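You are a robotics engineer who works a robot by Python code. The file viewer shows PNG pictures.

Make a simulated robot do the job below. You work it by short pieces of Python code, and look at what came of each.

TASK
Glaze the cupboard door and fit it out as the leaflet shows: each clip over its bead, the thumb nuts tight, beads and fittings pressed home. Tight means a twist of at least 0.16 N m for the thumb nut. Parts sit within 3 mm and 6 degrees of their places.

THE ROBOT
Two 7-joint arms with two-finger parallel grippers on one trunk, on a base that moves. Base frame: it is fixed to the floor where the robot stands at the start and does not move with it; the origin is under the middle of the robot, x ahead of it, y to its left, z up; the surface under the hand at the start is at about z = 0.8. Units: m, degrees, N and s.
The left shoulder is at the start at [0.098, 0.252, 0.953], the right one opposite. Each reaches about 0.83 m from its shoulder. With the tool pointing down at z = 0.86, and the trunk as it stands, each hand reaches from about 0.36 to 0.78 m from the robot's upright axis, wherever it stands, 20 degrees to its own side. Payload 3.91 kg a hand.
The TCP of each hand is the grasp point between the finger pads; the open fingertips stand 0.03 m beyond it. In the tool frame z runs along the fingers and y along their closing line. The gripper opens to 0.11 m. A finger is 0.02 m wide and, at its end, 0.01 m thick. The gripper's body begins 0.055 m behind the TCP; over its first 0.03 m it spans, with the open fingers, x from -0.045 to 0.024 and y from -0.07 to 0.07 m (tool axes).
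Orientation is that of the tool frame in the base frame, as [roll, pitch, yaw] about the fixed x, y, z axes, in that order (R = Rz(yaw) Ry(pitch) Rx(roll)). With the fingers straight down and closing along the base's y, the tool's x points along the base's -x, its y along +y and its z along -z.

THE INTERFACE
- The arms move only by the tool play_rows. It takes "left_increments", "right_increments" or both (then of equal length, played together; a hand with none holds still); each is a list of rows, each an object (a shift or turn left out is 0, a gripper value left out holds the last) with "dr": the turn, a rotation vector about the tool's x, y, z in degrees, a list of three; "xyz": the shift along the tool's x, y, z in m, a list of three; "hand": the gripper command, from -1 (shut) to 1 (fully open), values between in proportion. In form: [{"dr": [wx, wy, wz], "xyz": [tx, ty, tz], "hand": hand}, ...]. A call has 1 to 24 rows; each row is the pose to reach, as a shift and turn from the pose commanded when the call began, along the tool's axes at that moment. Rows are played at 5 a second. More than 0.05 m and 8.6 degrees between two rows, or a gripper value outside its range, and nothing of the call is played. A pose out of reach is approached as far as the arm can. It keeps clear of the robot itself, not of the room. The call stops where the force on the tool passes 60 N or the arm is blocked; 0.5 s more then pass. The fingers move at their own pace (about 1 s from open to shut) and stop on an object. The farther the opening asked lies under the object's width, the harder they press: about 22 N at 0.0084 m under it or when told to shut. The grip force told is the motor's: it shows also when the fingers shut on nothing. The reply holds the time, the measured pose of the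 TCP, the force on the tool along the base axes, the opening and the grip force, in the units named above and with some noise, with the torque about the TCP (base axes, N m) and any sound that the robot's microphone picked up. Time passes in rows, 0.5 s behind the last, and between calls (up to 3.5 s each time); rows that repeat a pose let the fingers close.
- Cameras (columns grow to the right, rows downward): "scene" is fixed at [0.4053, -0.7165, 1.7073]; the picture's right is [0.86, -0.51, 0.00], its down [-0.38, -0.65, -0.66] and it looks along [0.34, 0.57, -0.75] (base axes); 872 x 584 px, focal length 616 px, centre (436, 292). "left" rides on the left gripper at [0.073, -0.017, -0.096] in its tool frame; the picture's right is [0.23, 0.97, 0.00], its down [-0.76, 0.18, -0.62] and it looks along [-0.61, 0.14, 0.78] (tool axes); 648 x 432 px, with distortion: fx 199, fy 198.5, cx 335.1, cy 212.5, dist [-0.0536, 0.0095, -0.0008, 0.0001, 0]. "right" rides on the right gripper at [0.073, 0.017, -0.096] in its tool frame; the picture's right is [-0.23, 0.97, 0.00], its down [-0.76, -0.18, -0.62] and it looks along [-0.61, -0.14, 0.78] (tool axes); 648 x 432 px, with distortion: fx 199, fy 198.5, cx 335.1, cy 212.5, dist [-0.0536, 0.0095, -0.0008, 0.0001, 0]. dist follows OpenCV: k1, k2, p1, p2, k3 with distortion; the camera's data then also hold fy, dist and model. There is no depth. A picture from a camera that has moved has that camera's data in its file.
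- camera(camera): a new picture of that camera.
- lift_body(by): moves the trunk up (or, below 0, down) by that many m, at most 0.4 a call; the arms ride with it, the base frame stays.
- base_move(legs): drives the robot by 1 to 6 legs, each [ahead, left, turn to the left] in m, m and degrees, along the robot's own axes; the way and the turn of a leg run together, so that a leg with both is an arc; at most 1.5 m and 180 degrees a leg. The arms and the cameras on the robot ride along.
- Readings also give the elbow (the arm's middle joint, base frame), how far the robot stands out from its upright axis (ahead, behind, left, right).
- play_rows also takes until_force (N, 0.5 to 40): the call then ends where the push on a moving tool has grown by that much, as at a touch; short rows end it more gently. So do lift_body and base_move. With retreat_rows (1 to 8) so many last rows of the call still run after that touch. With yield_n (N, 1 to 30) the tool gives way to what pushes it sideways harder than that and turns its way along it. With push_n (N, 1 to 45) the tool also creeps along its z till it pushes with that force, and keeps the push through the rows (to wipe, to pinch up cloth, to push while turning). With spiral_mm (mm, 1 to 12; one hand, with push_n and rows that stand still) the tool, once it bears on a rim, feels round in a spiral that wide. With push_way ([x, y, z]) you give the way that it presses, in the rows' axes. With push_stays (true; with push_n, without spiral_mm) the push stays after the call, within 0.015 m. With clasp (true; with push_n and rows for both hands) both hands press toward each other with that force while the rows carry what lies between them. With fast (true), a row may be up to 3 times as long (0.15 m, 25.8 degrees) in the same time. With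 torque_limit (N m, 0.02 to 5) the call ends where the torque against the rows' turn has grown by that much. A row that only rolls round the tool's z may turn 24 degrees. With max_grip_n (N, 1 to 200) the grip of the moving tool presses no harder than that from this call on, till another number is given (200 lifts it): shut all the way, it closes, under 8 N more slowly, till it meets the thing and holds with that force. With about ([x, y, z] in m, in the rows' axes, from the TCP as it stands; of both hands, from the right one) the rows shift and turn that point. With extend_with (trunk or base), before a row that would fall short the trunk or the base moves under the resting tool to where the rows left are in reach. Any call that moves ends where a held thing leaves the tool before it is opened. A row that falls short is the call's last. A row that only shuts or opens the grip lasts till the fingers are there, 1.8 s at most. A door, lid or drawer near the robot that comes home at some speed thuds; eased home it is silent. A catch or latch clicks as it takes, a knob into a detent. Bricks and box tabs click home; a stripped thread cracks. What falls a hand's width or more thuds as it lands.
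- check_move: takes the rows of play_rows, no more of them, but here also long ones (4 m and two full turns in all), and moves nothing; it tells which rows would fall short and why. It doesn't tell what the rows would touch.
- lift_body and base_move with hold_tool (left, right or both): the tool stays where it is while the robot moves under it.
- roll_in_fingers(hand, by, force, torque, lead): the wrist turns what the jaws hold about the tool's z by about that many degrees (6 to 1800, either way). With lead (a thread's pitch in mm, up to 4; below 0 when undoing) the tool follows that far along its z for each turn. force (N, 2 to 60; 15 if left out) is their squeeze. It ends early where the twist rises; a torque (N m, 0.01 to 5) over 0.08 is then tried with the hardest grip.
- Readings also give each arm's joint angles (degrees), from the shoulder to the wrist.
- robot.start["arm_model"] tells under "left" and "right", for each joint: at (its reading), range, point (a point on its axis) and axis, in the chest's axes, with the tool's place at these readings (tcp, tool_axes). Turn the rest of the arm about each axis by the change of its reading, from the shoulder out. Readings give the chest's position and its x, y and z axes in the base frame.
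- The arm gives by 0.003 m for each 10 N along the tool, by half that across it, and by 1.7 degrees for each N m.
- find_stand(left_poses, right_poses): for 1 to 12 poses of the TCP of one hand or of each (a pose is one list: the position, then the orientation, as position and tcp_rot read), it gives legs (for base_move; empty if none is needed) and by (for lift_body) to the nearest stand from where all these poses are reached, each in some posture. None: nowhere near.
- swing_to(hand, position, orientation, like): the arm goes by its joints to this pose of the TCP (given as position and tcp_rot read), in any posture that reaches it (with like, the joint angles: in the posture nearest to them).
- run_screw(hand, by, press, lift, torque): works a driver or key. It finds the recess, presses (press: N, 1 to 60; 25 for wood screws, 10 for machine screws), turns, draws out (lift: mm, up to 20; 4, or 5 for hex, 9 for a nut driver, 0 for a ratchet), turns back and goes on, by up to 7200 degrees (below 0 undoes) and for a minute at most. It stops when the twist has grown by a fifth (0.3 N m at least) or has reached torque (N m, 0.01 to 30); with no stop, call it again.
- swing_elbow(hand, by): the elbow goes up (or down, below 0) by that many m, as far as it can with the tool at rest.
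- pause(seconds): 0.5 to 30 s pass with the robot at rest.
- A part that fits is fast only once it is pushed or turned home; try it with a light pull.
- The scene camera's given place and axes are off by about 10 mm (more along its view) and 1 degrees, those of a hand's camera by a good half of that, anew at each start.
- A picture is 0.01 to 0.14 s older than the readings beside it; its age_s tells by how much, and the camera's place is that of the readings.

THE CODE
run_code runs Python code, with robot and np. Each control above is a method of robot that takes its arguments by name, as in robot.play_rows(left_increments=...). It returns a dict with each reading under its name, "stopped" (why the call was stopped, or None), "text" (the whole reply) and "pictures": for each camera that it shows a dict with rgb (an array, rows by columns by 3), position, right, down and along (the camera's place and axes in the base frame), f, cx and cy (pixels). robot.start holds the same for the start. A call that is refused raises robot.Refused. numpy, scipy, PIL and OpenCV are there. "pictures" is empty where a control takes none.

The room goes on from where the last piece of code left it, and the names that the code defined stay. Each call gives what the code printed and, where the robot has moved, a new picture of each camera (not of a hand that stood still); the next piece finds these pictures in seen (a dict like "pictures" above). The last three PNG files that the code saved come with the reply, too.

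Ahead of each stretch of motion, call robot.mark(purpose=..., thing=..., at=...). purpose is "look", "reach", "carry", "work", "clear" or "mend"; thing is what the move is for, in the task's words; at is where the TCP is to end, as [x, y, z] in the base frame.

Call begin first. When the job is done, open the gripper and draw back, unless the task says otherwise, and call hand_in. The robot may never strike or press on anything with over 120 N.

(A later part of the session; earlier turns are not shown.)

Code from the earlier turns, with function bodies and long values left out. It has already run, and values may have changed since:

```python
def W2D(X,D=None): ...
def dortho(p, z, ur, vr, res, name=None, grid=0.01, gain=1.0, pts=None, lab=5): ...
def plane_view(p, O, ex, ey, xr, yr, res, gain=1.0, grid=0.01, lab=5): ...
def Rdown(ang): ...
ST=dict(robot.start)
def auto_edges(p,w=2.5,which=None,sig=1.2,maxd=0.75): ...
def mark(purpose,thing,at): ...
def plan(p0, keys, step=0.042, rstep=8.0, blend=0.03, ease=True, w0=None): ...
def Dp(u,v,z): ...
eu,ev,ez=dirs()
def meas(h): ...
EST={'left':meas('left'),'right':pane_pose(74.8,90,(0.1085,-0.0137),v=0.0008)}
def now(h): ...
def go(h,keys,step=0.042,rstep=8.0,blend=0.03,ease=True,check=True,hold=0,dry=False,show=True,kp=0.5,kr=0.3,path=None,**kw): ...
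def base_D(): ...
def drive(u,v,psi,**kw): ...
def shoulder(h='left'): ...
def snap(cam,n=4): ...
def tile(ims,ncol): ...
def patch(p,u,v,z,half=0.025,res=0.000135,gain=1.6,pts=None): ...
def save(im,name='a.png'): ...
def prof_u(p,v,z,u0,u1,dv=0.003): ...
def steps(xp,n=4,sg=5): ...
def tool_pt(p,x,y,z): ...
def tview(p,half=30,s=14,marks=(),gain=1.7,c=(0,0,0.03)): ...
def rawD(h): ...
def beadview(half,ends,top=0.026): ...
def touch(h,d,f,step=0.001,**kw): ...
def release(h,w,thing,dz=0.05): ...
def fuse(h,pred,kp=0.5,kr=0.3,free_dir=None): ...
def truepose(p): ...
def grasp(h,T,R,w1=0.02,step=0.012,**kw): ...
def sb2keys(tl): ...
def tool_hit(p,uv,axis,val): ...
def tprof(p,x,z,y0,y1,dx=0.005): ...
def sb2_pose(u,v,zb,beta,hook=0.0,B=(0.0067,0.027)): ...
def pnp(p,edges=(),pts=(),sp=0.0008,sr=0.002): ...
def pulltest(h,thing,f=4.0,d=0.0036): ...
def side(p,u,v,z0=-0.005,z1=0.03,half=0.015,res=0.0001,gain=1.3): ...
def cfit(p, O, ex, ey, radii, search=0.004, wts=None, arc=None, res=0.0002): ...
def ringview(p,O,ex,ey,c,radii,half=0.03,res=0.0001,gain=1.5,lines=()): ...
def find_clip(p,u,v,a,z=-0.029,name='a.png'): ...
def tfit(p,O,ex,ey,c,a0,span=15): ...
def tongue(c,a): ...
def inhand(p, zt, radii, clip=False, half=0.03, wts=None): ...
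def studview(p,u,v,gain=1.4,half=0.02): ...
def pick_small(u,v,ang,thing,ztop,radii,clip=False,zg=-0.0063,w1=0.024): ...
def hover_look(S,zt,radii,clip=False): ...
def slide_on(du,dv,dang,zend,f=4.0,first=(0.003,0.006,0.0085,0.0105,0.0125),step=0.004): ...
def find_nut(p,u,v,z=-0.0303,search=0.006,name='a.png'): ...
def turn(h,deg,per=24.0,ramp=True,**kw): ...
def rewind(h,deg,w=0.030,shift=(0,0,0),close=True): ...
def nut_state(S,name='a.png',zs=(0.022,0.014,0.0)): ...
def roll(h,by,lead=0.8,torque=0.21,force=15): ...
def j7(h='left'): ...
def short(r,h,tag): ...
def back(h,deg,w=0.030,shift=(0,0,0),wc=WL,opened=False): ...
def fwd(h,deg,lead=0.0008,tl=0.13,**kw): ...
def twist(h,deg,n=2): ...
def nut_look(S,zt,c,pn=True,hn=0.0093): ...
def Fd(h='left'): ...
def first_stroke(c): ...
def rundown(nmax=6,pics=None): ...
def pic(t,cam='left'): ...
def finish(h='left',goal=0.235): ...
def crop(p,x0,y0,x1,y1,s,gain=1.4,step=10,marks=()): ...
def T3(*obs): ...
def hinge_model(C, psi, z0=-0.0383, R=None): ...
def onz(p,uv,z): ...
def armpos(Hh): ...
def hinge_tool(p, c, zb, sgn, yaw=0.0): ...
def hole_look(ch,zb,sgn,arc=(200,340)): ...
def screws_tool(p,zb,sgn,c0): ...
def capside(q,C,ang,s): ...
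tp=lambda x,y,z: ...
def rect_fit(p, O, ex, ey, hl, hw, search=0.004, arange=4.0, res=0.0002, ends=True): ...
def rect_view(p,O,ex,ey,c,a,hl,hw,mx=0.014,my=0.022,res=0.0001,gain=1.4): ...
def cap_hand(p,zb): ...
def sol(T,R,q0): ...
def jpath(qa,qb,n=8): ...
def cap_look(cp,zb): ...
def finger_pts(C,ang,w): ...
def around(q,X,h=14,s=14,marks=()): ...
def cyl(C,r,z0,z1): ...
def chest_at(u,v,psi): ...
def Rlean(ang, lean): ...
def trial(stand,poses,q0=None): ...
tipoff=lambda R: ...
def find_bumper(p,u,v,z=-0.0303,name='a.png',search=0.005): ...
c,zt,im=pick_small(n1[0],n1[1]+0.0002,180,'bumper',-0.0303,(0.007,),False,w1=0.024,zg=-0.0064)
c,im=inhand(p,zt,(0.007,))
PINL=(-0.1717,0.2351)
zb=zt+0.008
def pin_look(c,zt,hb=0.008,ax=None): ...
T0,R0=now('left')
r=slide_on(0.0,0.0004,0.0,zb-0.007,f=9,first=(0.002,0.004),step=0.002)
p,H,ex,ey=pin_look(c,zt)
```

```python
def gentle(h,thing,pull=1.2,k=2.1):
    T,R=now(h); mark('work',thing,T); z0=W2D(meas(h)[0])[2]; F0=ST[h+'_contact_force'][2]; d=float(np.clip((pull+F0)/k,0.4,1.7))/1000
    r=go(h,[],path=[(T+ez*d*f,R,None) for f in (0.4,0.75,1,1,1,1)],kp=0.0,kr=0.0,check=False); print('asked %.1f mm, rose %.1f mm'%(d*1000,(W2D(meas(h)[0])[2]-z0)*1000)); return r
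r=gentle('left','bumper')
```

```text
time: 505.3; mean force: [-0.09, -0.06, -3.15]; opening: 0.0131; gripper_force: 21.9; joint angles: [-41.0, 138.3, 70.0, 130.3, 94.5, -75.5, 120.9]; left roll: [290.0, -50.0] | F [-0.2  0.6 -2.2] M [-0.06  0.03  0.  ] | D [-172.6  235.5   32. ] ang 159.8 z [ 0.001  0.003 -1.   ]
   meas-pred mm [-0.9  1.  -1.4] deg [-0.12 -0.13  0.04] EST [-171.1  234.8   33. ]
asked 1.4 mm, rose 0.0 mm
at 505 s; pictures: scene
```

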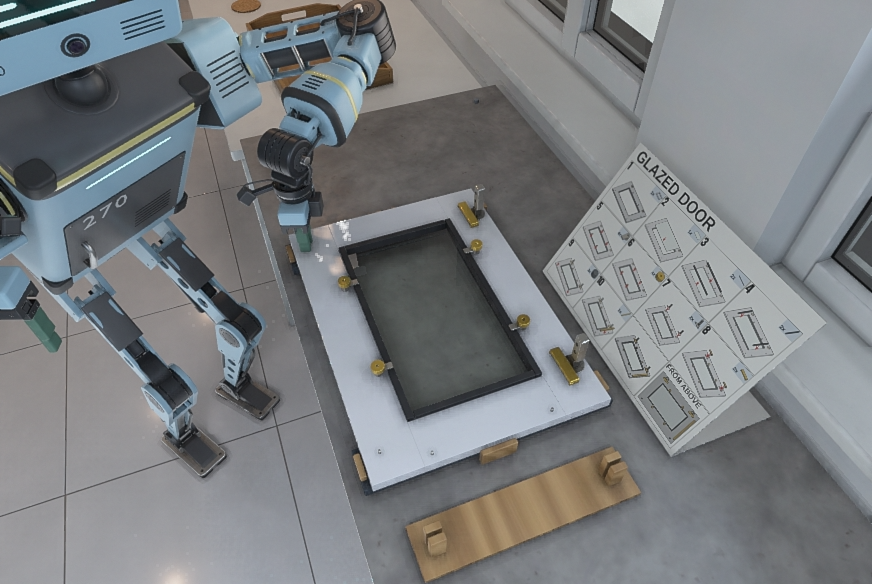

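```python
release('left',0.024,'bumper')
b1=np.array([0.369,0.6435]); Rl=Rlean(185,7.5); Tg=lambda b: Dp(b[0],b[1],-0.033)-Rl[:,2]*0.0275
T0,R0=now('left'); mark('reach','bumper',Tg(b1))
keys=[(T0+ez*0.035,R0,0.024),(Dp(-0.1,0.29,0.078),Rdown(164),0.026),(Tg(b1)+ez*0.062-eu*0.035-ev*0.02,Rl,0.03),(Tg(b1)+ez*0.027,Rl,0.03)]
path=plan(now('left'),keys,blend=0.02,w0=0.024)+[(Tg(b1)+ez*z,Rl,0.03) for z in (0.022,0.02)]
r=go('left',[],path=path)
p=snap('left'); Lu2=p
n1=find_bumper(p,*b1,search=0.007)
```

```text
time: 505.9; mean force: [-0.22, 0.19, -0.92]; opening: 0.024; gripper_force: 0.1; joint angles: [-40.8, 138.2, 70.1, 130.3, 94.7, -75.6, 121.2]; left roll: [290.0, -50.0] | F [-0.3 -0.1 -0.2] M [-0.02 -0.01  0.03] | D [-171.6  235.3   32.9] ang 160.1 z [-0.001  0.002 -1.   ]
time: 510.5; opening: 0.029; gripper_force: 0.0; joint angles: [-33.9, 95.0, 53.1, 43.9, 98.6, -75.4, 18.7]; left roll: [190.0, -150.0] | F [ 0.2 -0.7 -0.4] M [-0.02 -0.    0.02] | D [362.8 647.3  12.5] ang -174.7 z [ 0.13   0.009 -0.991]
   meas-pred mm [-3.   4.6 -2.6] deg [-0.19 -0.05  0.33] EST [362.7 647.4  11.8]
bumper [371.6 643.9] 1.2050171261864544
at 511 s; pictures: scene, left, a.png
```

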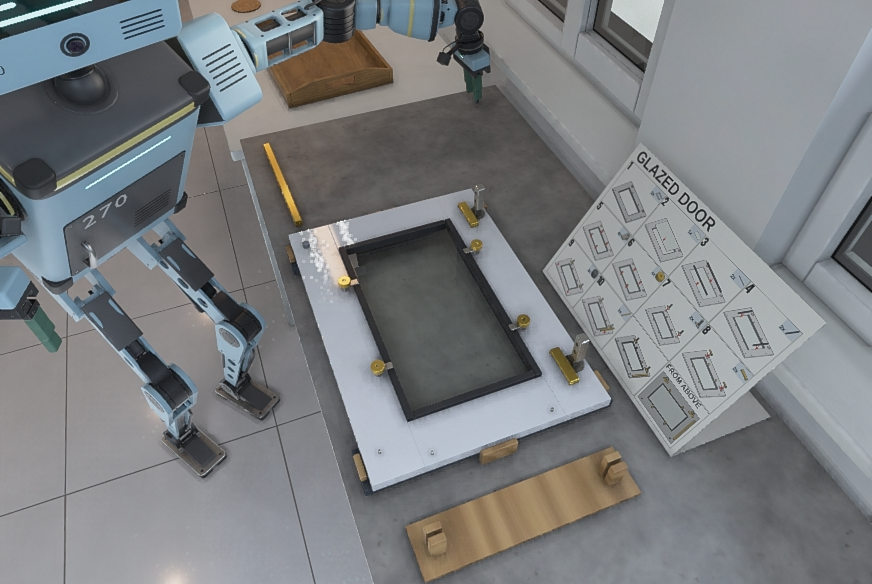

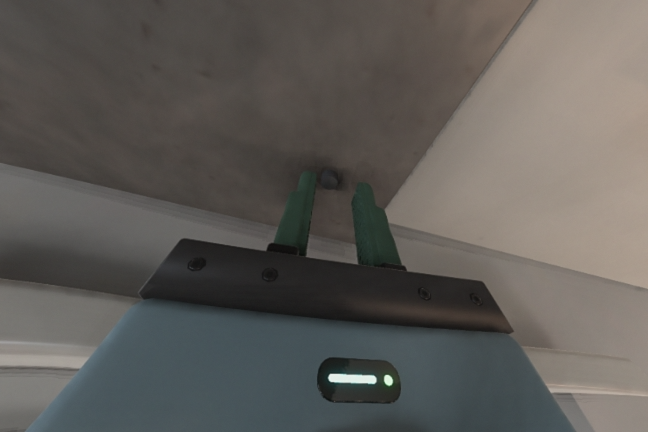

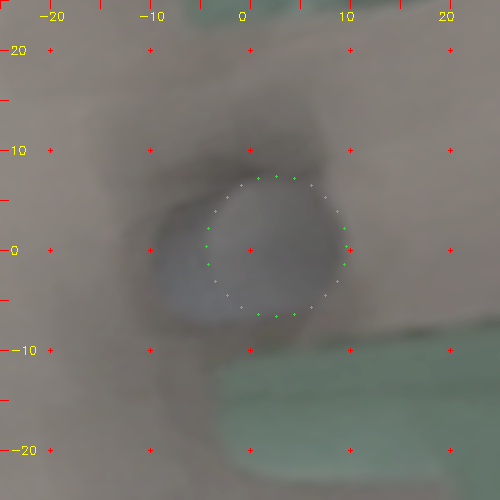

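```python
T0,R0=now('left'); Tgr=Tg(n1)
mark('reach','bumper',Tgr)
path=[(Tgr+ez*0.013+(T0-Tgr)*np.array([1,1,0])*0.3,Rl,0.029),(Tgr+ez*0.006,Rl,0.027),(Tgr+ez*0.0015,Rl,0.025),(Tgr,Rl,0.024),(Tgr,Rl,0.0)]
r=go('left',[],path=path)
p=snap('left'); Lu3=p; T,R=p['tcp']
zm=(W2D(T)[2]+W2D(meas('left')[0])[2])/2
ex=-R[:,1]; ex=np.array([ex[0],ex[1],0]); ex/=np.linalg.norm(ex); ey=np.cross(ez,ex)
O=T+R[:,2]*((zm+0.0303)/-R[2,2]); cc,s=cfit(p,O,ex,ey,(0.007,)); print(cc*1000,s)
topT=R.T@(O+ex*cc[0]+ey*cc[1]-T); axT=R.T@(-ez); print(topT*1000,axT)
save(ringview(p,O,ex,ey,cc,(0.007,),half=0.02,res=0.00006,gain=2.2))
```

```text
time: 512.1; opening: 0.0131; gripper_force: 21.9; joint angles: [-40.1, 98.4, 51.1, 39.3, 106.3, -71.6, 16.2]; left roll: [180.0, -150.0] | F [ 0.3 -0.5  0.8] M [-0.    0.01  0.01] | D [368.5 643.3  -3.7] ang -174.7 z [ 0.13   0.009 -0.991]
   meas-pred mm [ 0.5 -0.   1.1] deg [-0.16  0.02  0.28] EST [368.3 643.6  -5.1]
[-0.6 -0.7] 1.5383989485962788
[ 0.69396342  0.5999998  25.53969907] [0.13035939 0.00080986 0.99146648]
at 512 s; pictures: scene, left, a.png
```

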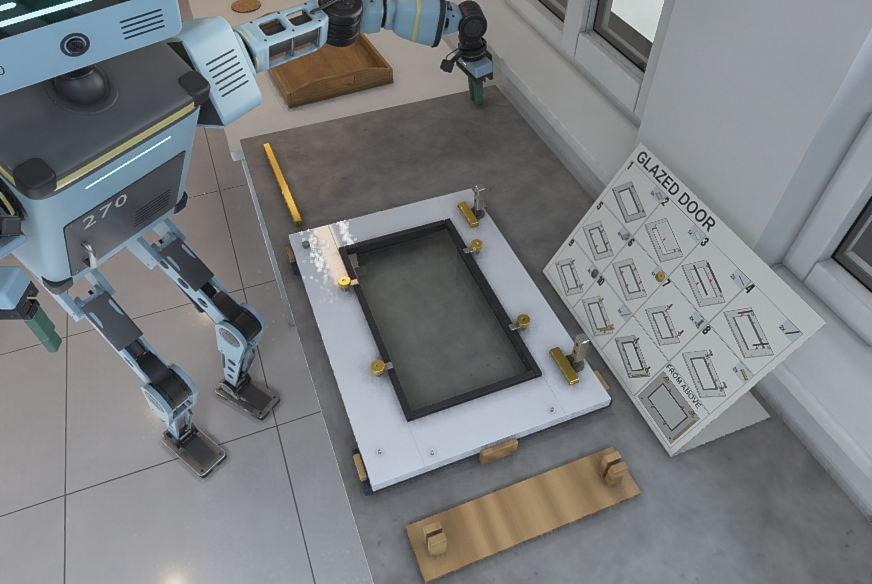

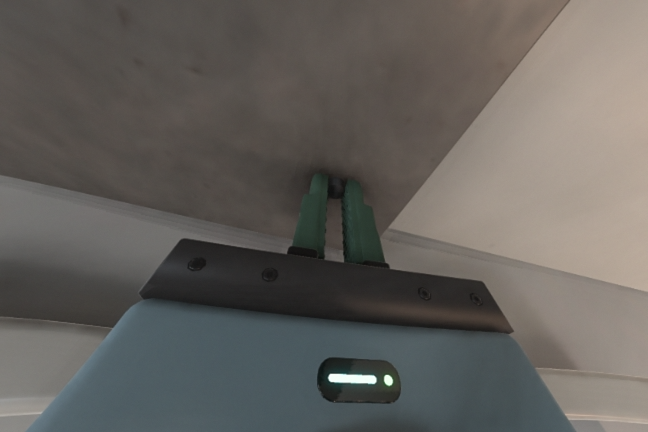

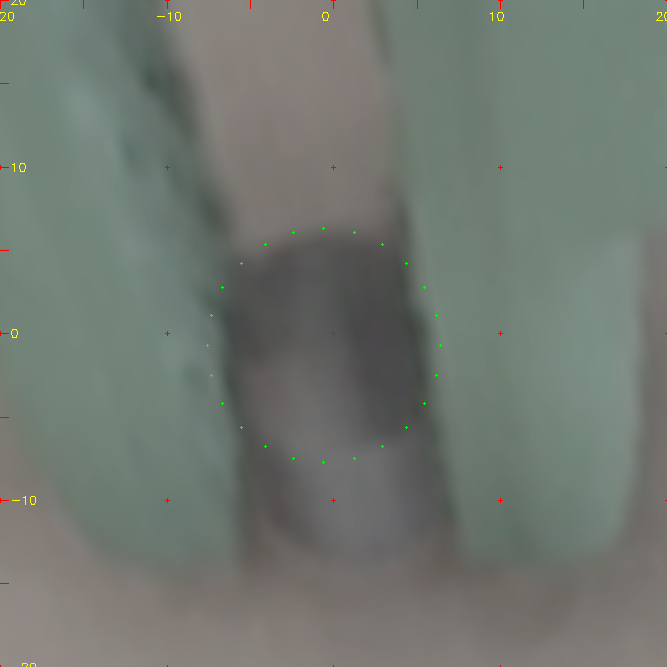

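```python
PINR=(-0.1717,-0.2348); Rp=Rlean(160,7.5); botT=topT+axT*0.008; botT[1]=0.0001
Tp=Dp(*PINR,0)-Rp@botT
mark('carry','bumper',Tp)
bu,bv,bp=base_D(); E_=(-0.586,0.05,bp); disp=eu*(E_[0]-bu)+ev*(E_[1]-bv)
T0,R0=now('left')
keys=[(T0+ez*0.04-eu*0.015,R0),(Dp(0.27,0.56,0.075),Rlean(181,7.5)),(Tp+ez*0.043-disp,Rp)]
r=go('left',keys,blend=0.025)
Lride2=snap('left')
r=drive(*E_); print(shoulder(),ST['left_opening'])
p=snap('left')
try:
    e=auto_edges(p,w=5,which=['AB','BC','CD','DA']); Tt,Rt=pnp(p,e)
except Exception as ex_: print('pnp failed',ex_); Tt,Rt=p['tcp']
ex=-Rt[:,1]; ex=np.array([ex[0],ex[1],0]); ex/=np.linalg.norm(ex); ey=np.cross(ez,ex)
O=Tt+Rt@topT
save(tile([patch(p,*PINR,0.0,half=0.04,res=0.00012,pts=[PINR]),ringview(p,O,ex,ey,np.zeros(2),(0.007,),half=0.02,res=0.00006,gain=1.8)],2))
```

```text
time: 516.2; opening: 0.013; gripper_force: 22.2; joint angles: [-36.2, 140.0, 71.5, 117.2, 95.5, -81.2, 110.1]; left roll: [280.0, -60.0] | F [ 0.5  0.1 -0.3] M [ 0.02 -0.01 -0.02] | D [-109.3  178.3   80.5] ang 160.1 z [ 0.123 -0.05  -0.991]
   meas-pred mm [0.3 1.4 3.5] deg [-0.38 -0.02  0.06] EST [-109.   177.8   79.7]
['time: 519.6', 'trunk travel left (down, up): [-0.329, 0.186]', 'robot x, y, heading: [0.2047, 0.0557, -65.5]', 'stands out: [0.516, 0.311, 0.516, 0.626]', 'chest position: [0.2289, 0.0041, 1.0763]', 'chest axes: [[0.3531, -0.7704, -0.5308], [0.9091, 0.4165, 0.0001], [0.221, -0.4826, 0.8475]]'] [ -0.582   0.054 -55.382] L [-169.7 -231.7   79.5] [1.2, 0.4, 0.1]
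[-0.332  0.137  0.229] 0.013
left AB 17 off 0.58 wall
left BC 6 off -0.38 
left CD 8 off -0.56 
left DA 6 off 0.38 
pnp: TCP [-170.  -232.1   79.4] was [-169.7 -231.7   79.5] rot [-0.04  0.05  0.04] rms 0.16
at 520 s; pictures: scene, right, left, a.png
```

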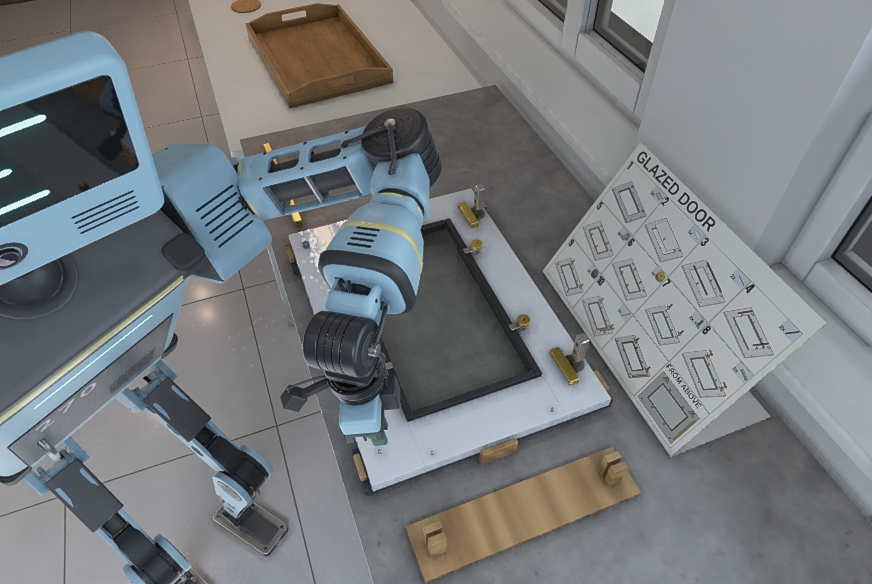

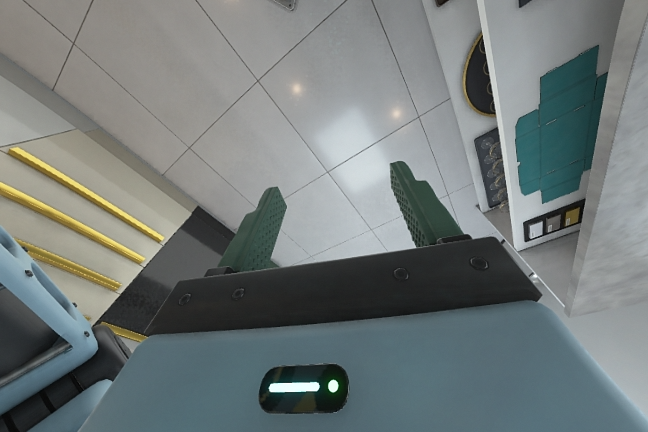

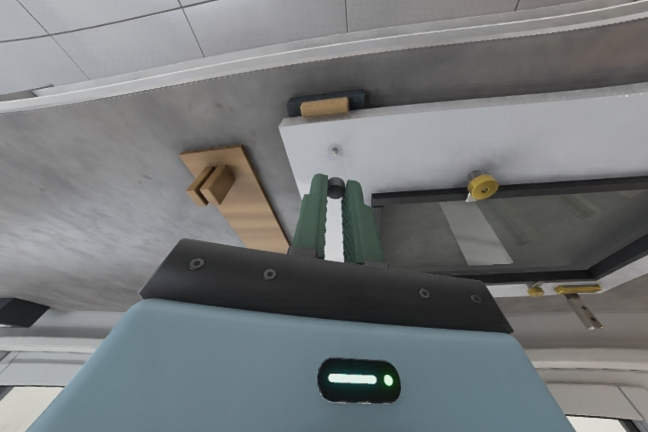

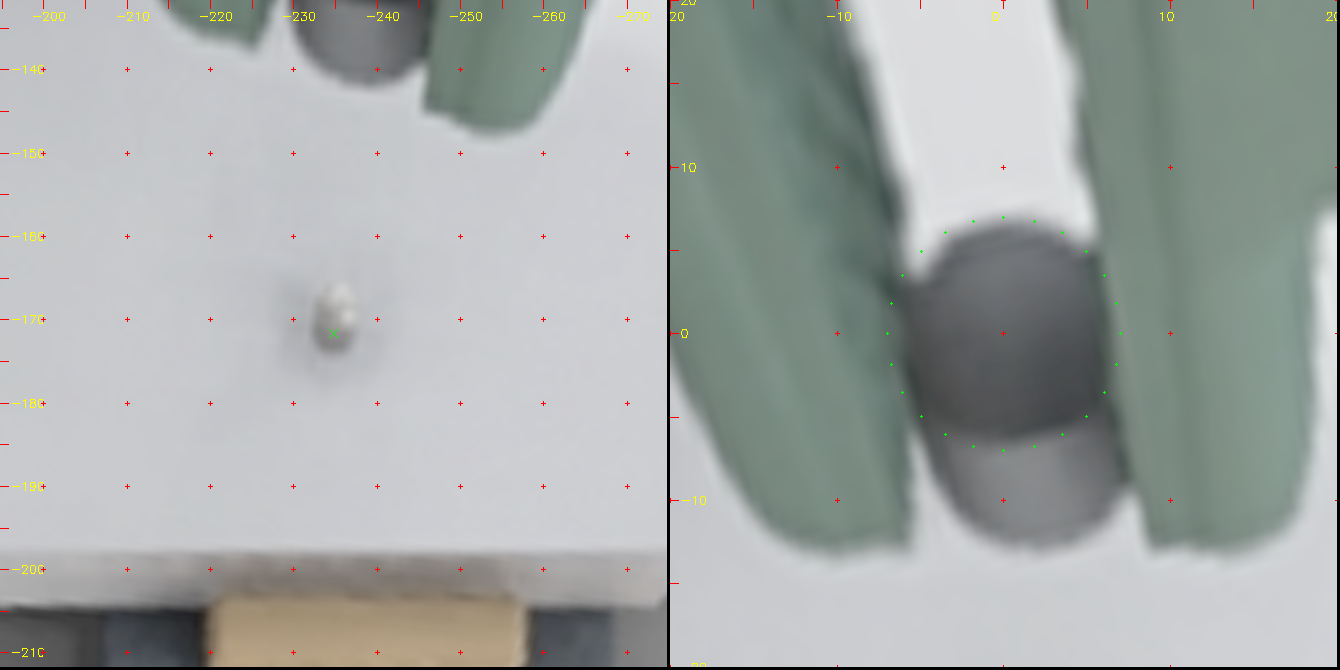

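```python
EST['left']=(Tt,Rt); PINR=(-0.1717,-0.2348); topT[1]=0.0001; c=topT[:2].copy(); zt=topT[2]; botT=topT+axT*0.008
Tp=Dp(*PINR,0)-Rp@botT
path=plan(now('left'),[(Tp+ez*0.02,Rp)],step=0.012)+[(Tp+ez*d,Rp,None) for d in (0.0165,0.014,0.012,0.011)]
r=go('left',[],path=path)
p,H,ex,ey=pin_look(c,zt,ax=axT); print('by door edges: du %.1f dv %.1f'%((PINR[0]-H[0])*1000,(PINR[1]-H[1])*1000))
```

```text
time: 521.4; opening: 0.013; gripper_force: 21.9; joint angles: [-39.0, 141.6, 68.6, 117.4, 91.8, -78.0, 111.8]; left roll: [280.0, -60.0] | F [0.2 0.  0.3] M [0.01 0.   0.  ] | D [-174.8 -233.2   46.6] ang 159.7 z [ 0.126 -0.045 -0.991]
   meas-pred mm [-1.2  0.9  1. ] deg [ 0.02 -0.21 -0.26] EST [-174.9 -233.6   45. ]
left AB 13 off -0.31 wall
left CD 6 off 0.47 
left DA 6 off 0.75 
pnp: TCP [-175.1 -234.1   45.3] was [-174.9 -233.6   45. ] rot [ 0.01 -0.03 -0.07] rms 0.27
bumper bottom [-172.5 -234.9   11.9]
picture right = [-0.34 -0.94] up = [ 0.94 -0.34]
by door edges: du 0.8 dv 0.1
at 521 s; pictures: scene, left, a.png
```

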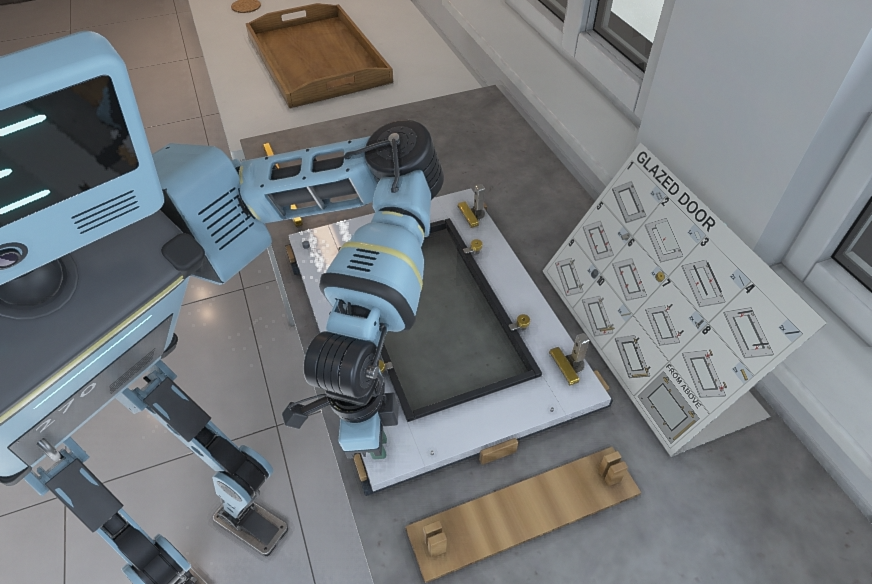

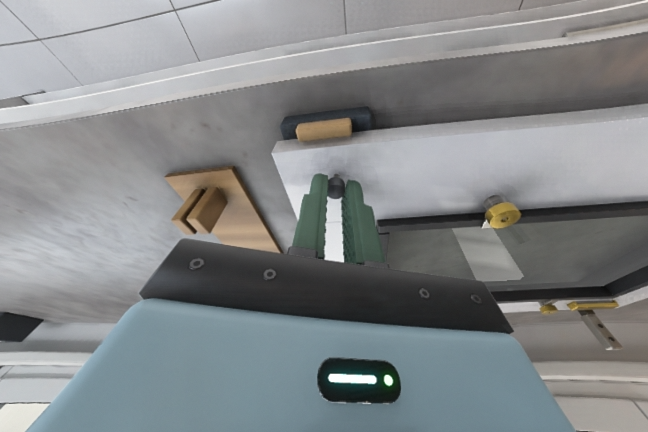

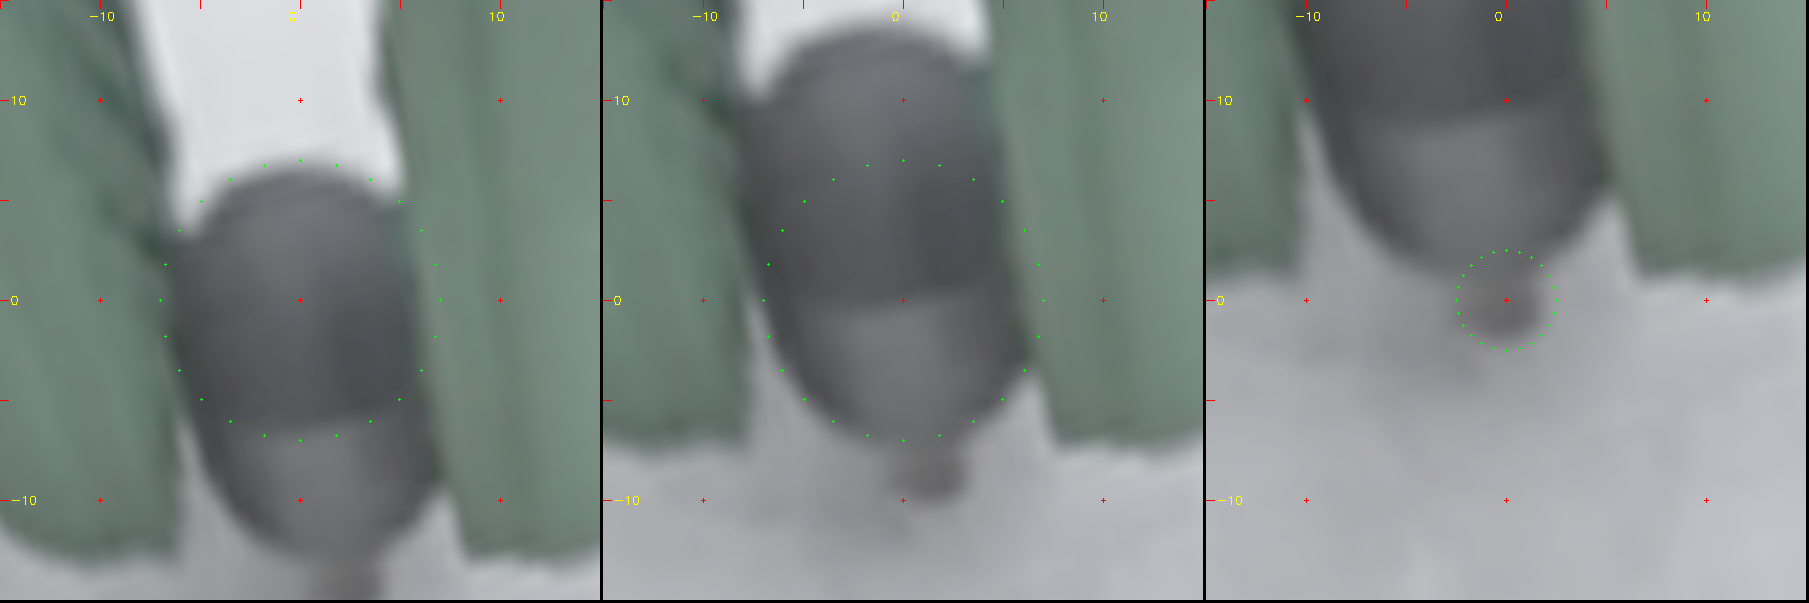

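```python
EST['left']=p['tcp']; zh=W2D(Tp)[2]
r=slide_on(0.0009,0.0001,0.0,zh-0.007,f=8,first=(0.002,0.004),step=0.002)
p,H,ex,ey=pin_look(c,zt,ax=axT); print('by door edges: du %.1f dv %.1f'%((PINR[0]-H[0])*1000,(PINR[1]-H[1])*1000))
if 'snap' in r['text']:
    F0=np.mean([ST['left_contact_force'][2]]); r=gentle('left','bumper',pull=1.5,k=3.3)
```

```text
time: 523.6; opening: 0.013; gripper_force: 22.4; joint angles: [-39.9, 141.9, 67.4, 117.1, 90.7, -76.8, 111.8]; left roll: [280.0, -60.0]; heard: snap; stopped in row 8 (left hand): the force on the tool changed by as much as was asked; the commanded pose now lies on the row's line, as far along as the tool got | F [-2.4  1.4  1.6] M [ 0.05  0.05 -0.03] | D [-174.5 -233.9   34.4] ang 159.7 z [ 0.125 -0.039 -0.991]
   meas-pred mm [0.2 0.1 0.1] deg [ 0.32 -0.01 -0.13] EST [-174.2 -234.    33.9]
(array([-173.6, -233.8,   33.4]), array([-174.5, -233.9,   34.4]))
left AB 13 off -0.32 wall
left CD 6 off 0.3 
left DA 6 off -0.15 
pnp: TCP [-174.2 -233.8   34. ] was [-174.2 -234.    33.9] rot [ 0.03 -0.03 -0.05] rms 0.33
bumper bottom [-171.6 -234.6    0.6]
picture right = [-0.35 -0.94] up = [ 0.94 -0.35]
by door edges: du -0.1 dv -0.2
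time: 524.8; mean force: [-2.43, 1.06, 0.52]; opening: 0.013; gripper_force: 21.5; joint angles: [-39.9, 141.8, 67.4, 117.2, 90.7, -76.7, 111.9]; left roll: [280.0, -60.0] | F [-2.1  1.   0.3] M [-0.02  0.05  0.07] | D [-174.5 -233.9   34.3] ang 159.7 z [ 0.126 -0.041 -0.991]
   meas-pred mm [ 0.1  0.2 -1. ] deg [ 0.23 -0.03 -0.13] EST [-174.2 -234.    34.9]
asked 0.9 mm, rose -0.1 mm
at 525 s; pictures: scene, left, a.png
```

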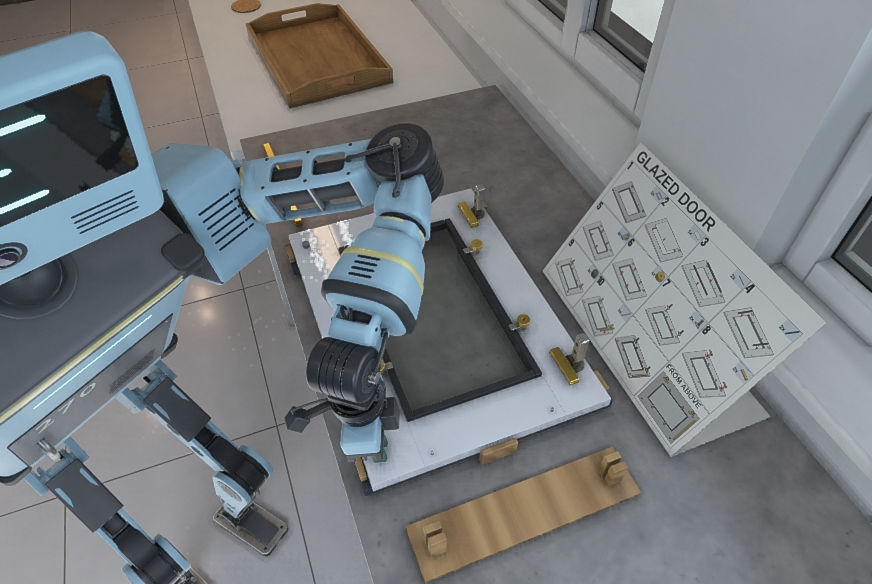

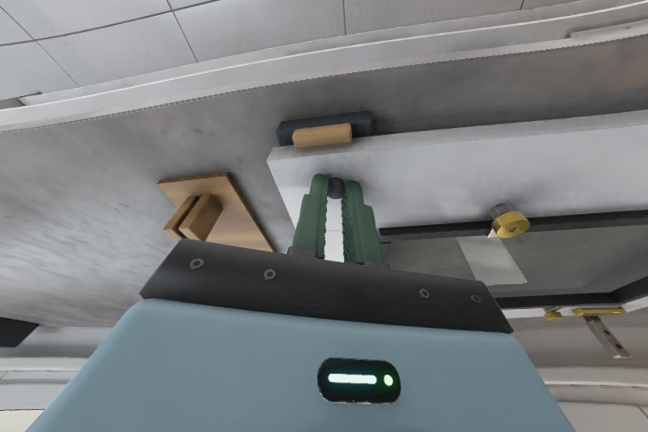

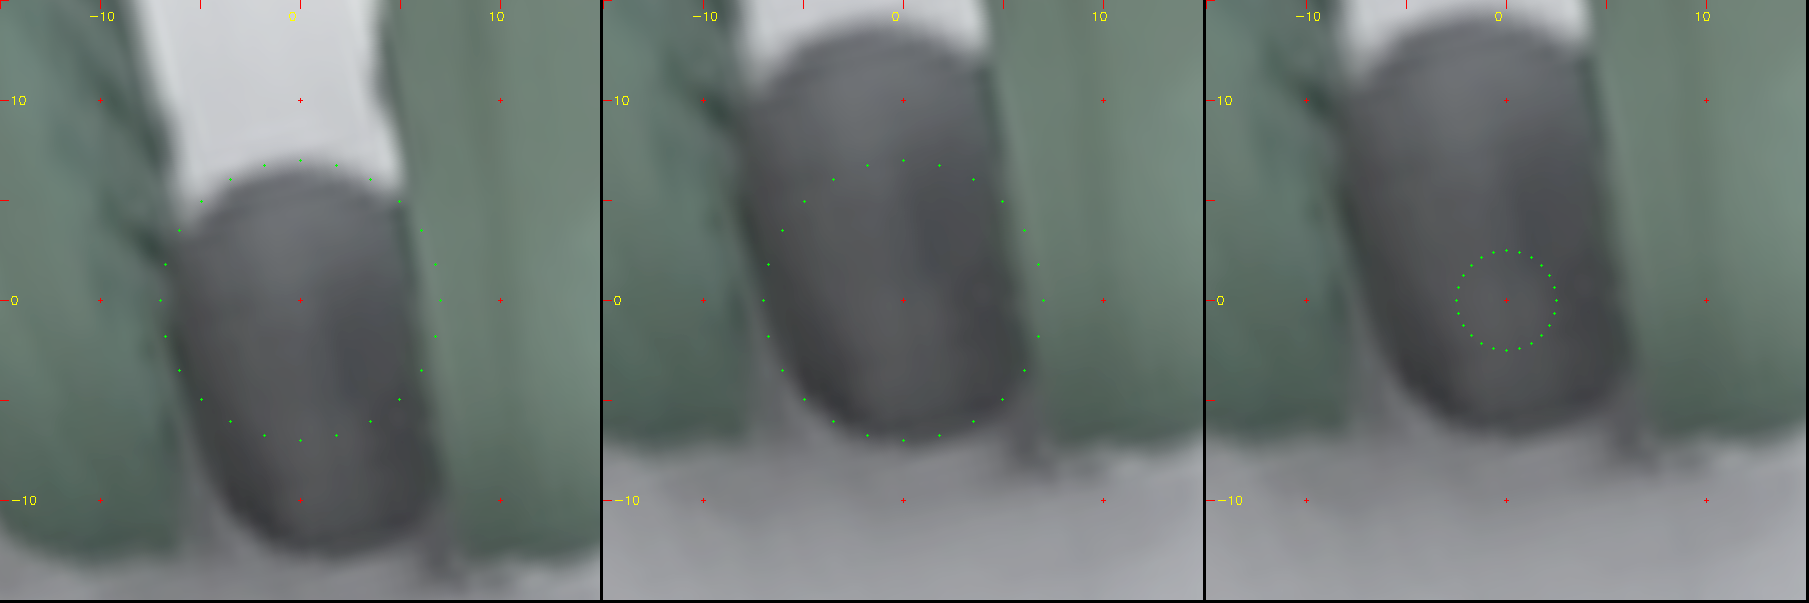

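```python
T,R=now('left')
r=go('left',[],path=[(T+ez*0.001*f,R,None) for f in (0.5,1,1,1,1)],kp=0.0,kr=0.0,check=False)
```

```text
time: 525.9; mean force: [-0.94, 0.37, -2.02]; opening: 0.013; gripper_force: 22.4; joint angles: [-39.8, 141.8, 67.4, 117.4, 90.5, -76.7, 112.1]; left roll: [280.0, -60.0] | F [ 0.5  0.9 -2.9] M [-0.08  0.06  0.01] | D [-174.5 -233.8   34.3] ang 159.6 z [ 0.125 -0.044 -0.991]
   meas-pred mm [-0.1  0.3 -2.3] deg [ 0.04 -0.01 -0.2 ] EST [-174.2 -234.    35.9]
at 526 s; pictures: scene
```

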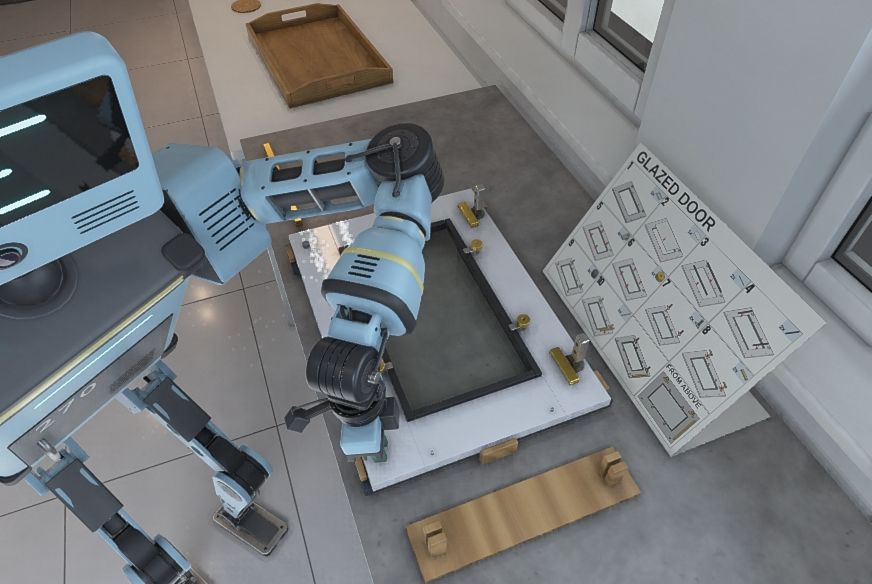

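```python
qs=[pic(149.1),pic(150.7),pic(495.9),pic(240.4)]
ims=[around(q,Dp(-0.16,0.34,-0.033),h=24,s=9) for q in qs]
qs2=[pic(160.5),pic(162.2),pic(475.6),pic(477.6)]
ims+=[around(q,Dp(-0.185,0.64,-0.033),h=24,s=9) for q in qs2]
ims+=[around(q,Dp(u,-0.2645,0.003),h=12,s=18,marks=cyl((u,-0.2645),0.0025,0,0.006)) for q,u in ((pic(467.8),0.1),(pic(469.9),0.1),(pic(337.0),-0.1),(pic(374.3),-0.1))]
save(tile(ims,4))
```

```text
at 526 s; pictures: a.png
```

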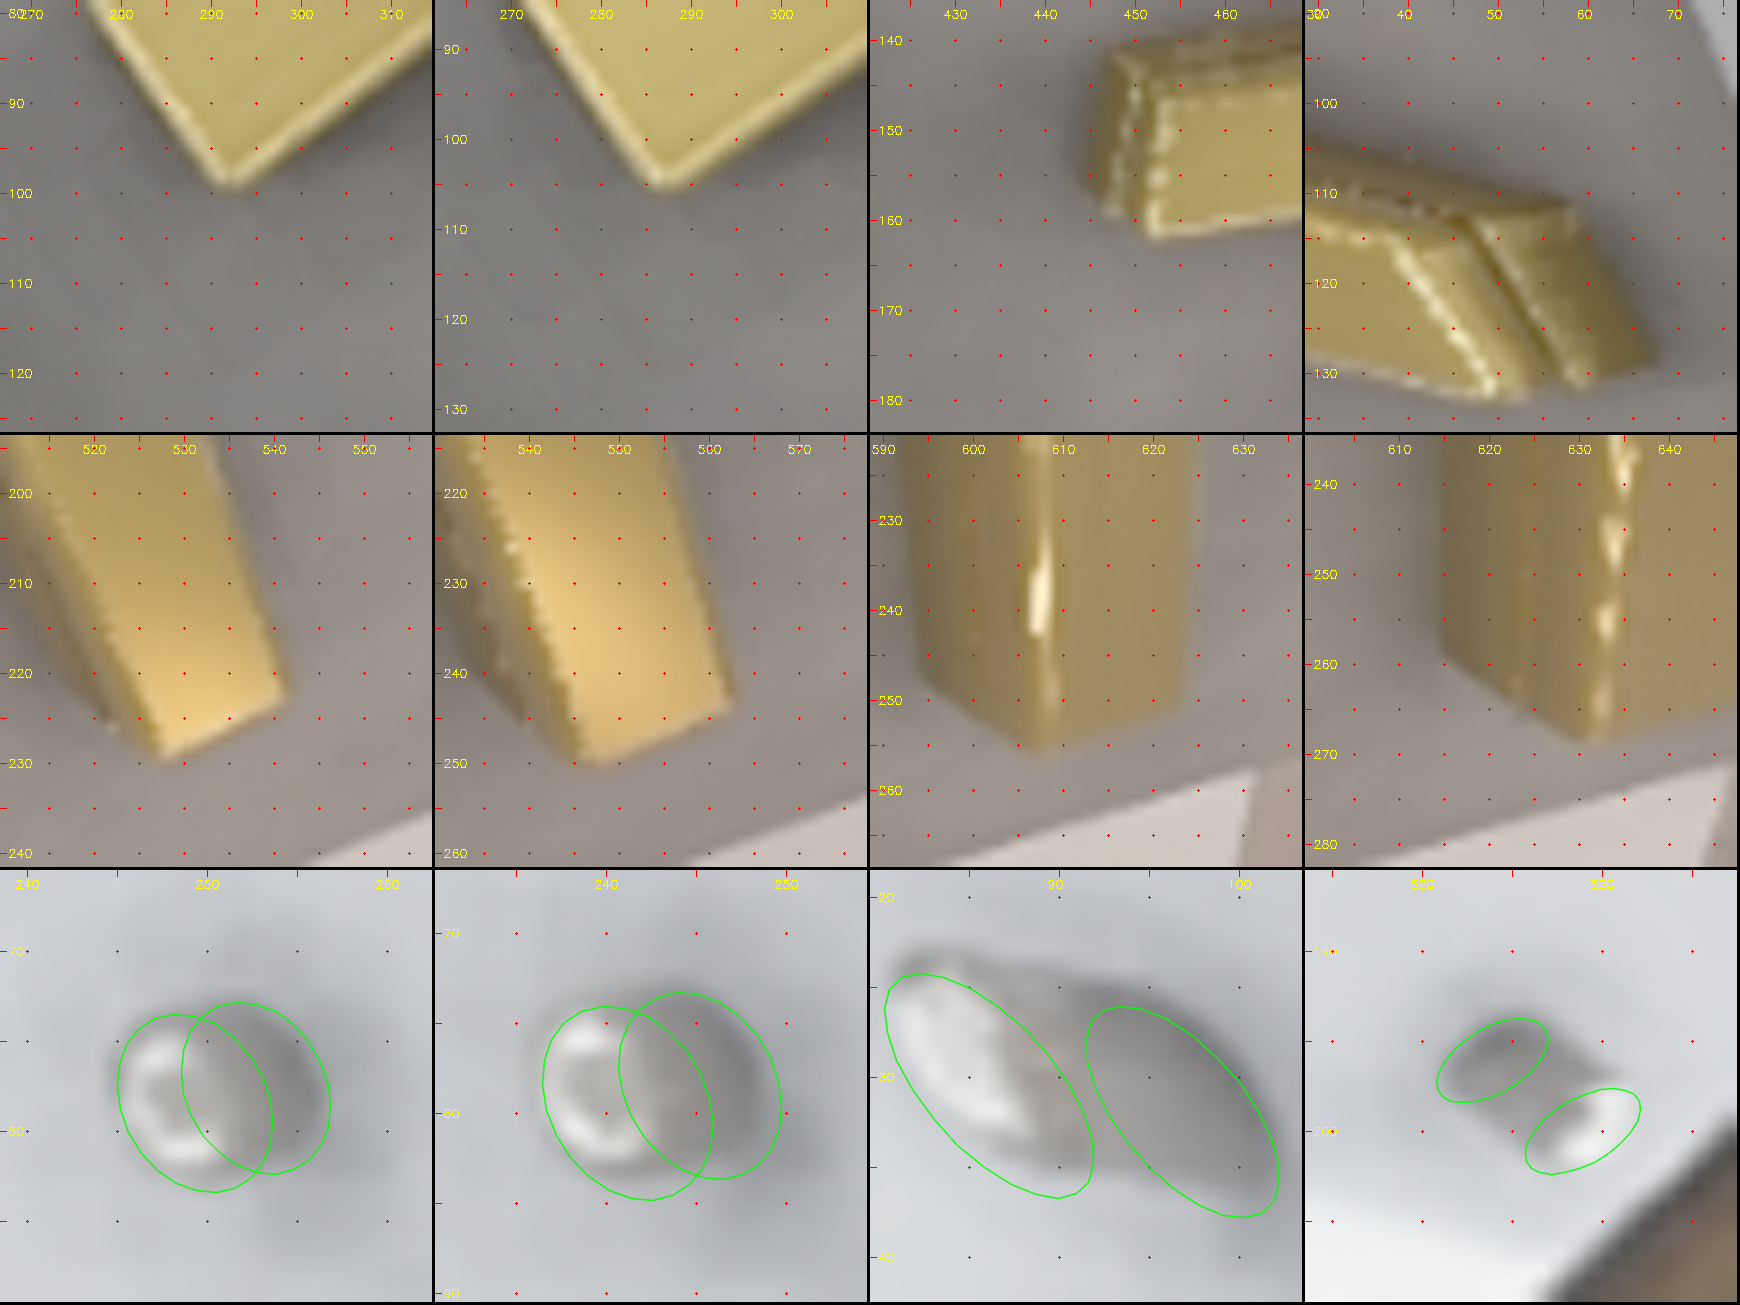

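```python
n_p=T3((pic(495.9),(451.5,161.8)),(pic(240.4),(38.5,114.5)),(pic(149.1),(292,99.8)),(pic(150.7),(287,105.8)))
n_m=T3((pic(495.9),(452,145.5)),(pic(240.4),(49.5,132.8)),(pic(149.1),(276.5,76)))
f_p=T3((pic(160.5),(527.8,229.8)),(pic(162.2),(547.3,250.3)),(pic(475.6),(608,255.8)))
f_m=T3((pic(160.5),(541.7,222.5)),(pic(162.2),(563,243.8)),(pic(475.6),(623.5,251)))
zt_=-0.027
for q,uv in ((pic(160.5),(527.8,229.8)),(pic(160.5),(541.7,222.5)),(pic(162.2),(547.3,250.3)),(pic(162.2),(563,243.8)),(pic(475.6),(608,255.8)),(pic(475.6),(623.5,251))): print((onz(q,uv,zt_)*1000).round(1))
q=pic(240.4)
ims=[plane_view(q,Dp((n_p[0]+n_m[0])/2,n_p[1],-0.0383),eu,ez,(-0.02,0.02),(-0.005,0.02),0.00007,1.6,grid=0.002,lab=2) for q in (pic(240.4),pic(495.9),pic(494.6))]
save(tile(ims,3))
save(tile([dortho(q,zt_,(-0.22,-0.12),(0.32,0.66),0.00022,None,grid=0.01,lab=2,gain=1.3) for q in (pic(160.5),pic(494.6),pic(475.6))],1),'b.png')
```

```text
[-161.2  343.3  -26.1] [array([ 0.3, -0.3]), array([ 0.1, -0.1]), array([-0.3,  0.1]), array([0.2, 0.5])]
[-176.2  342.5  -26.9] [array([ 2.3, -0.1]), array([2.6, 0.1]), array([-0.8,  1.3])]
[-173.1  639.9  -23.9] [array([ 0.1, -0.3]), array([0. , 0.4]), array([-0.2, -0.1])]
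[-184.9  635.4  -22. ] [array([-0.2,  0.1]), array([0.3, 0.2]), array([-0. , -0.2])]
[-174.1  645.3  -27. ]
[-187.5  643.7  -27. ]
[-174.6  645.4  -27. ]
[-187.6  645.1  -27. ]
[-176.1  647.9  -27. ]
[-190.   648.5  -27. ]
at 526 s; pictures: a.png, b.png
```

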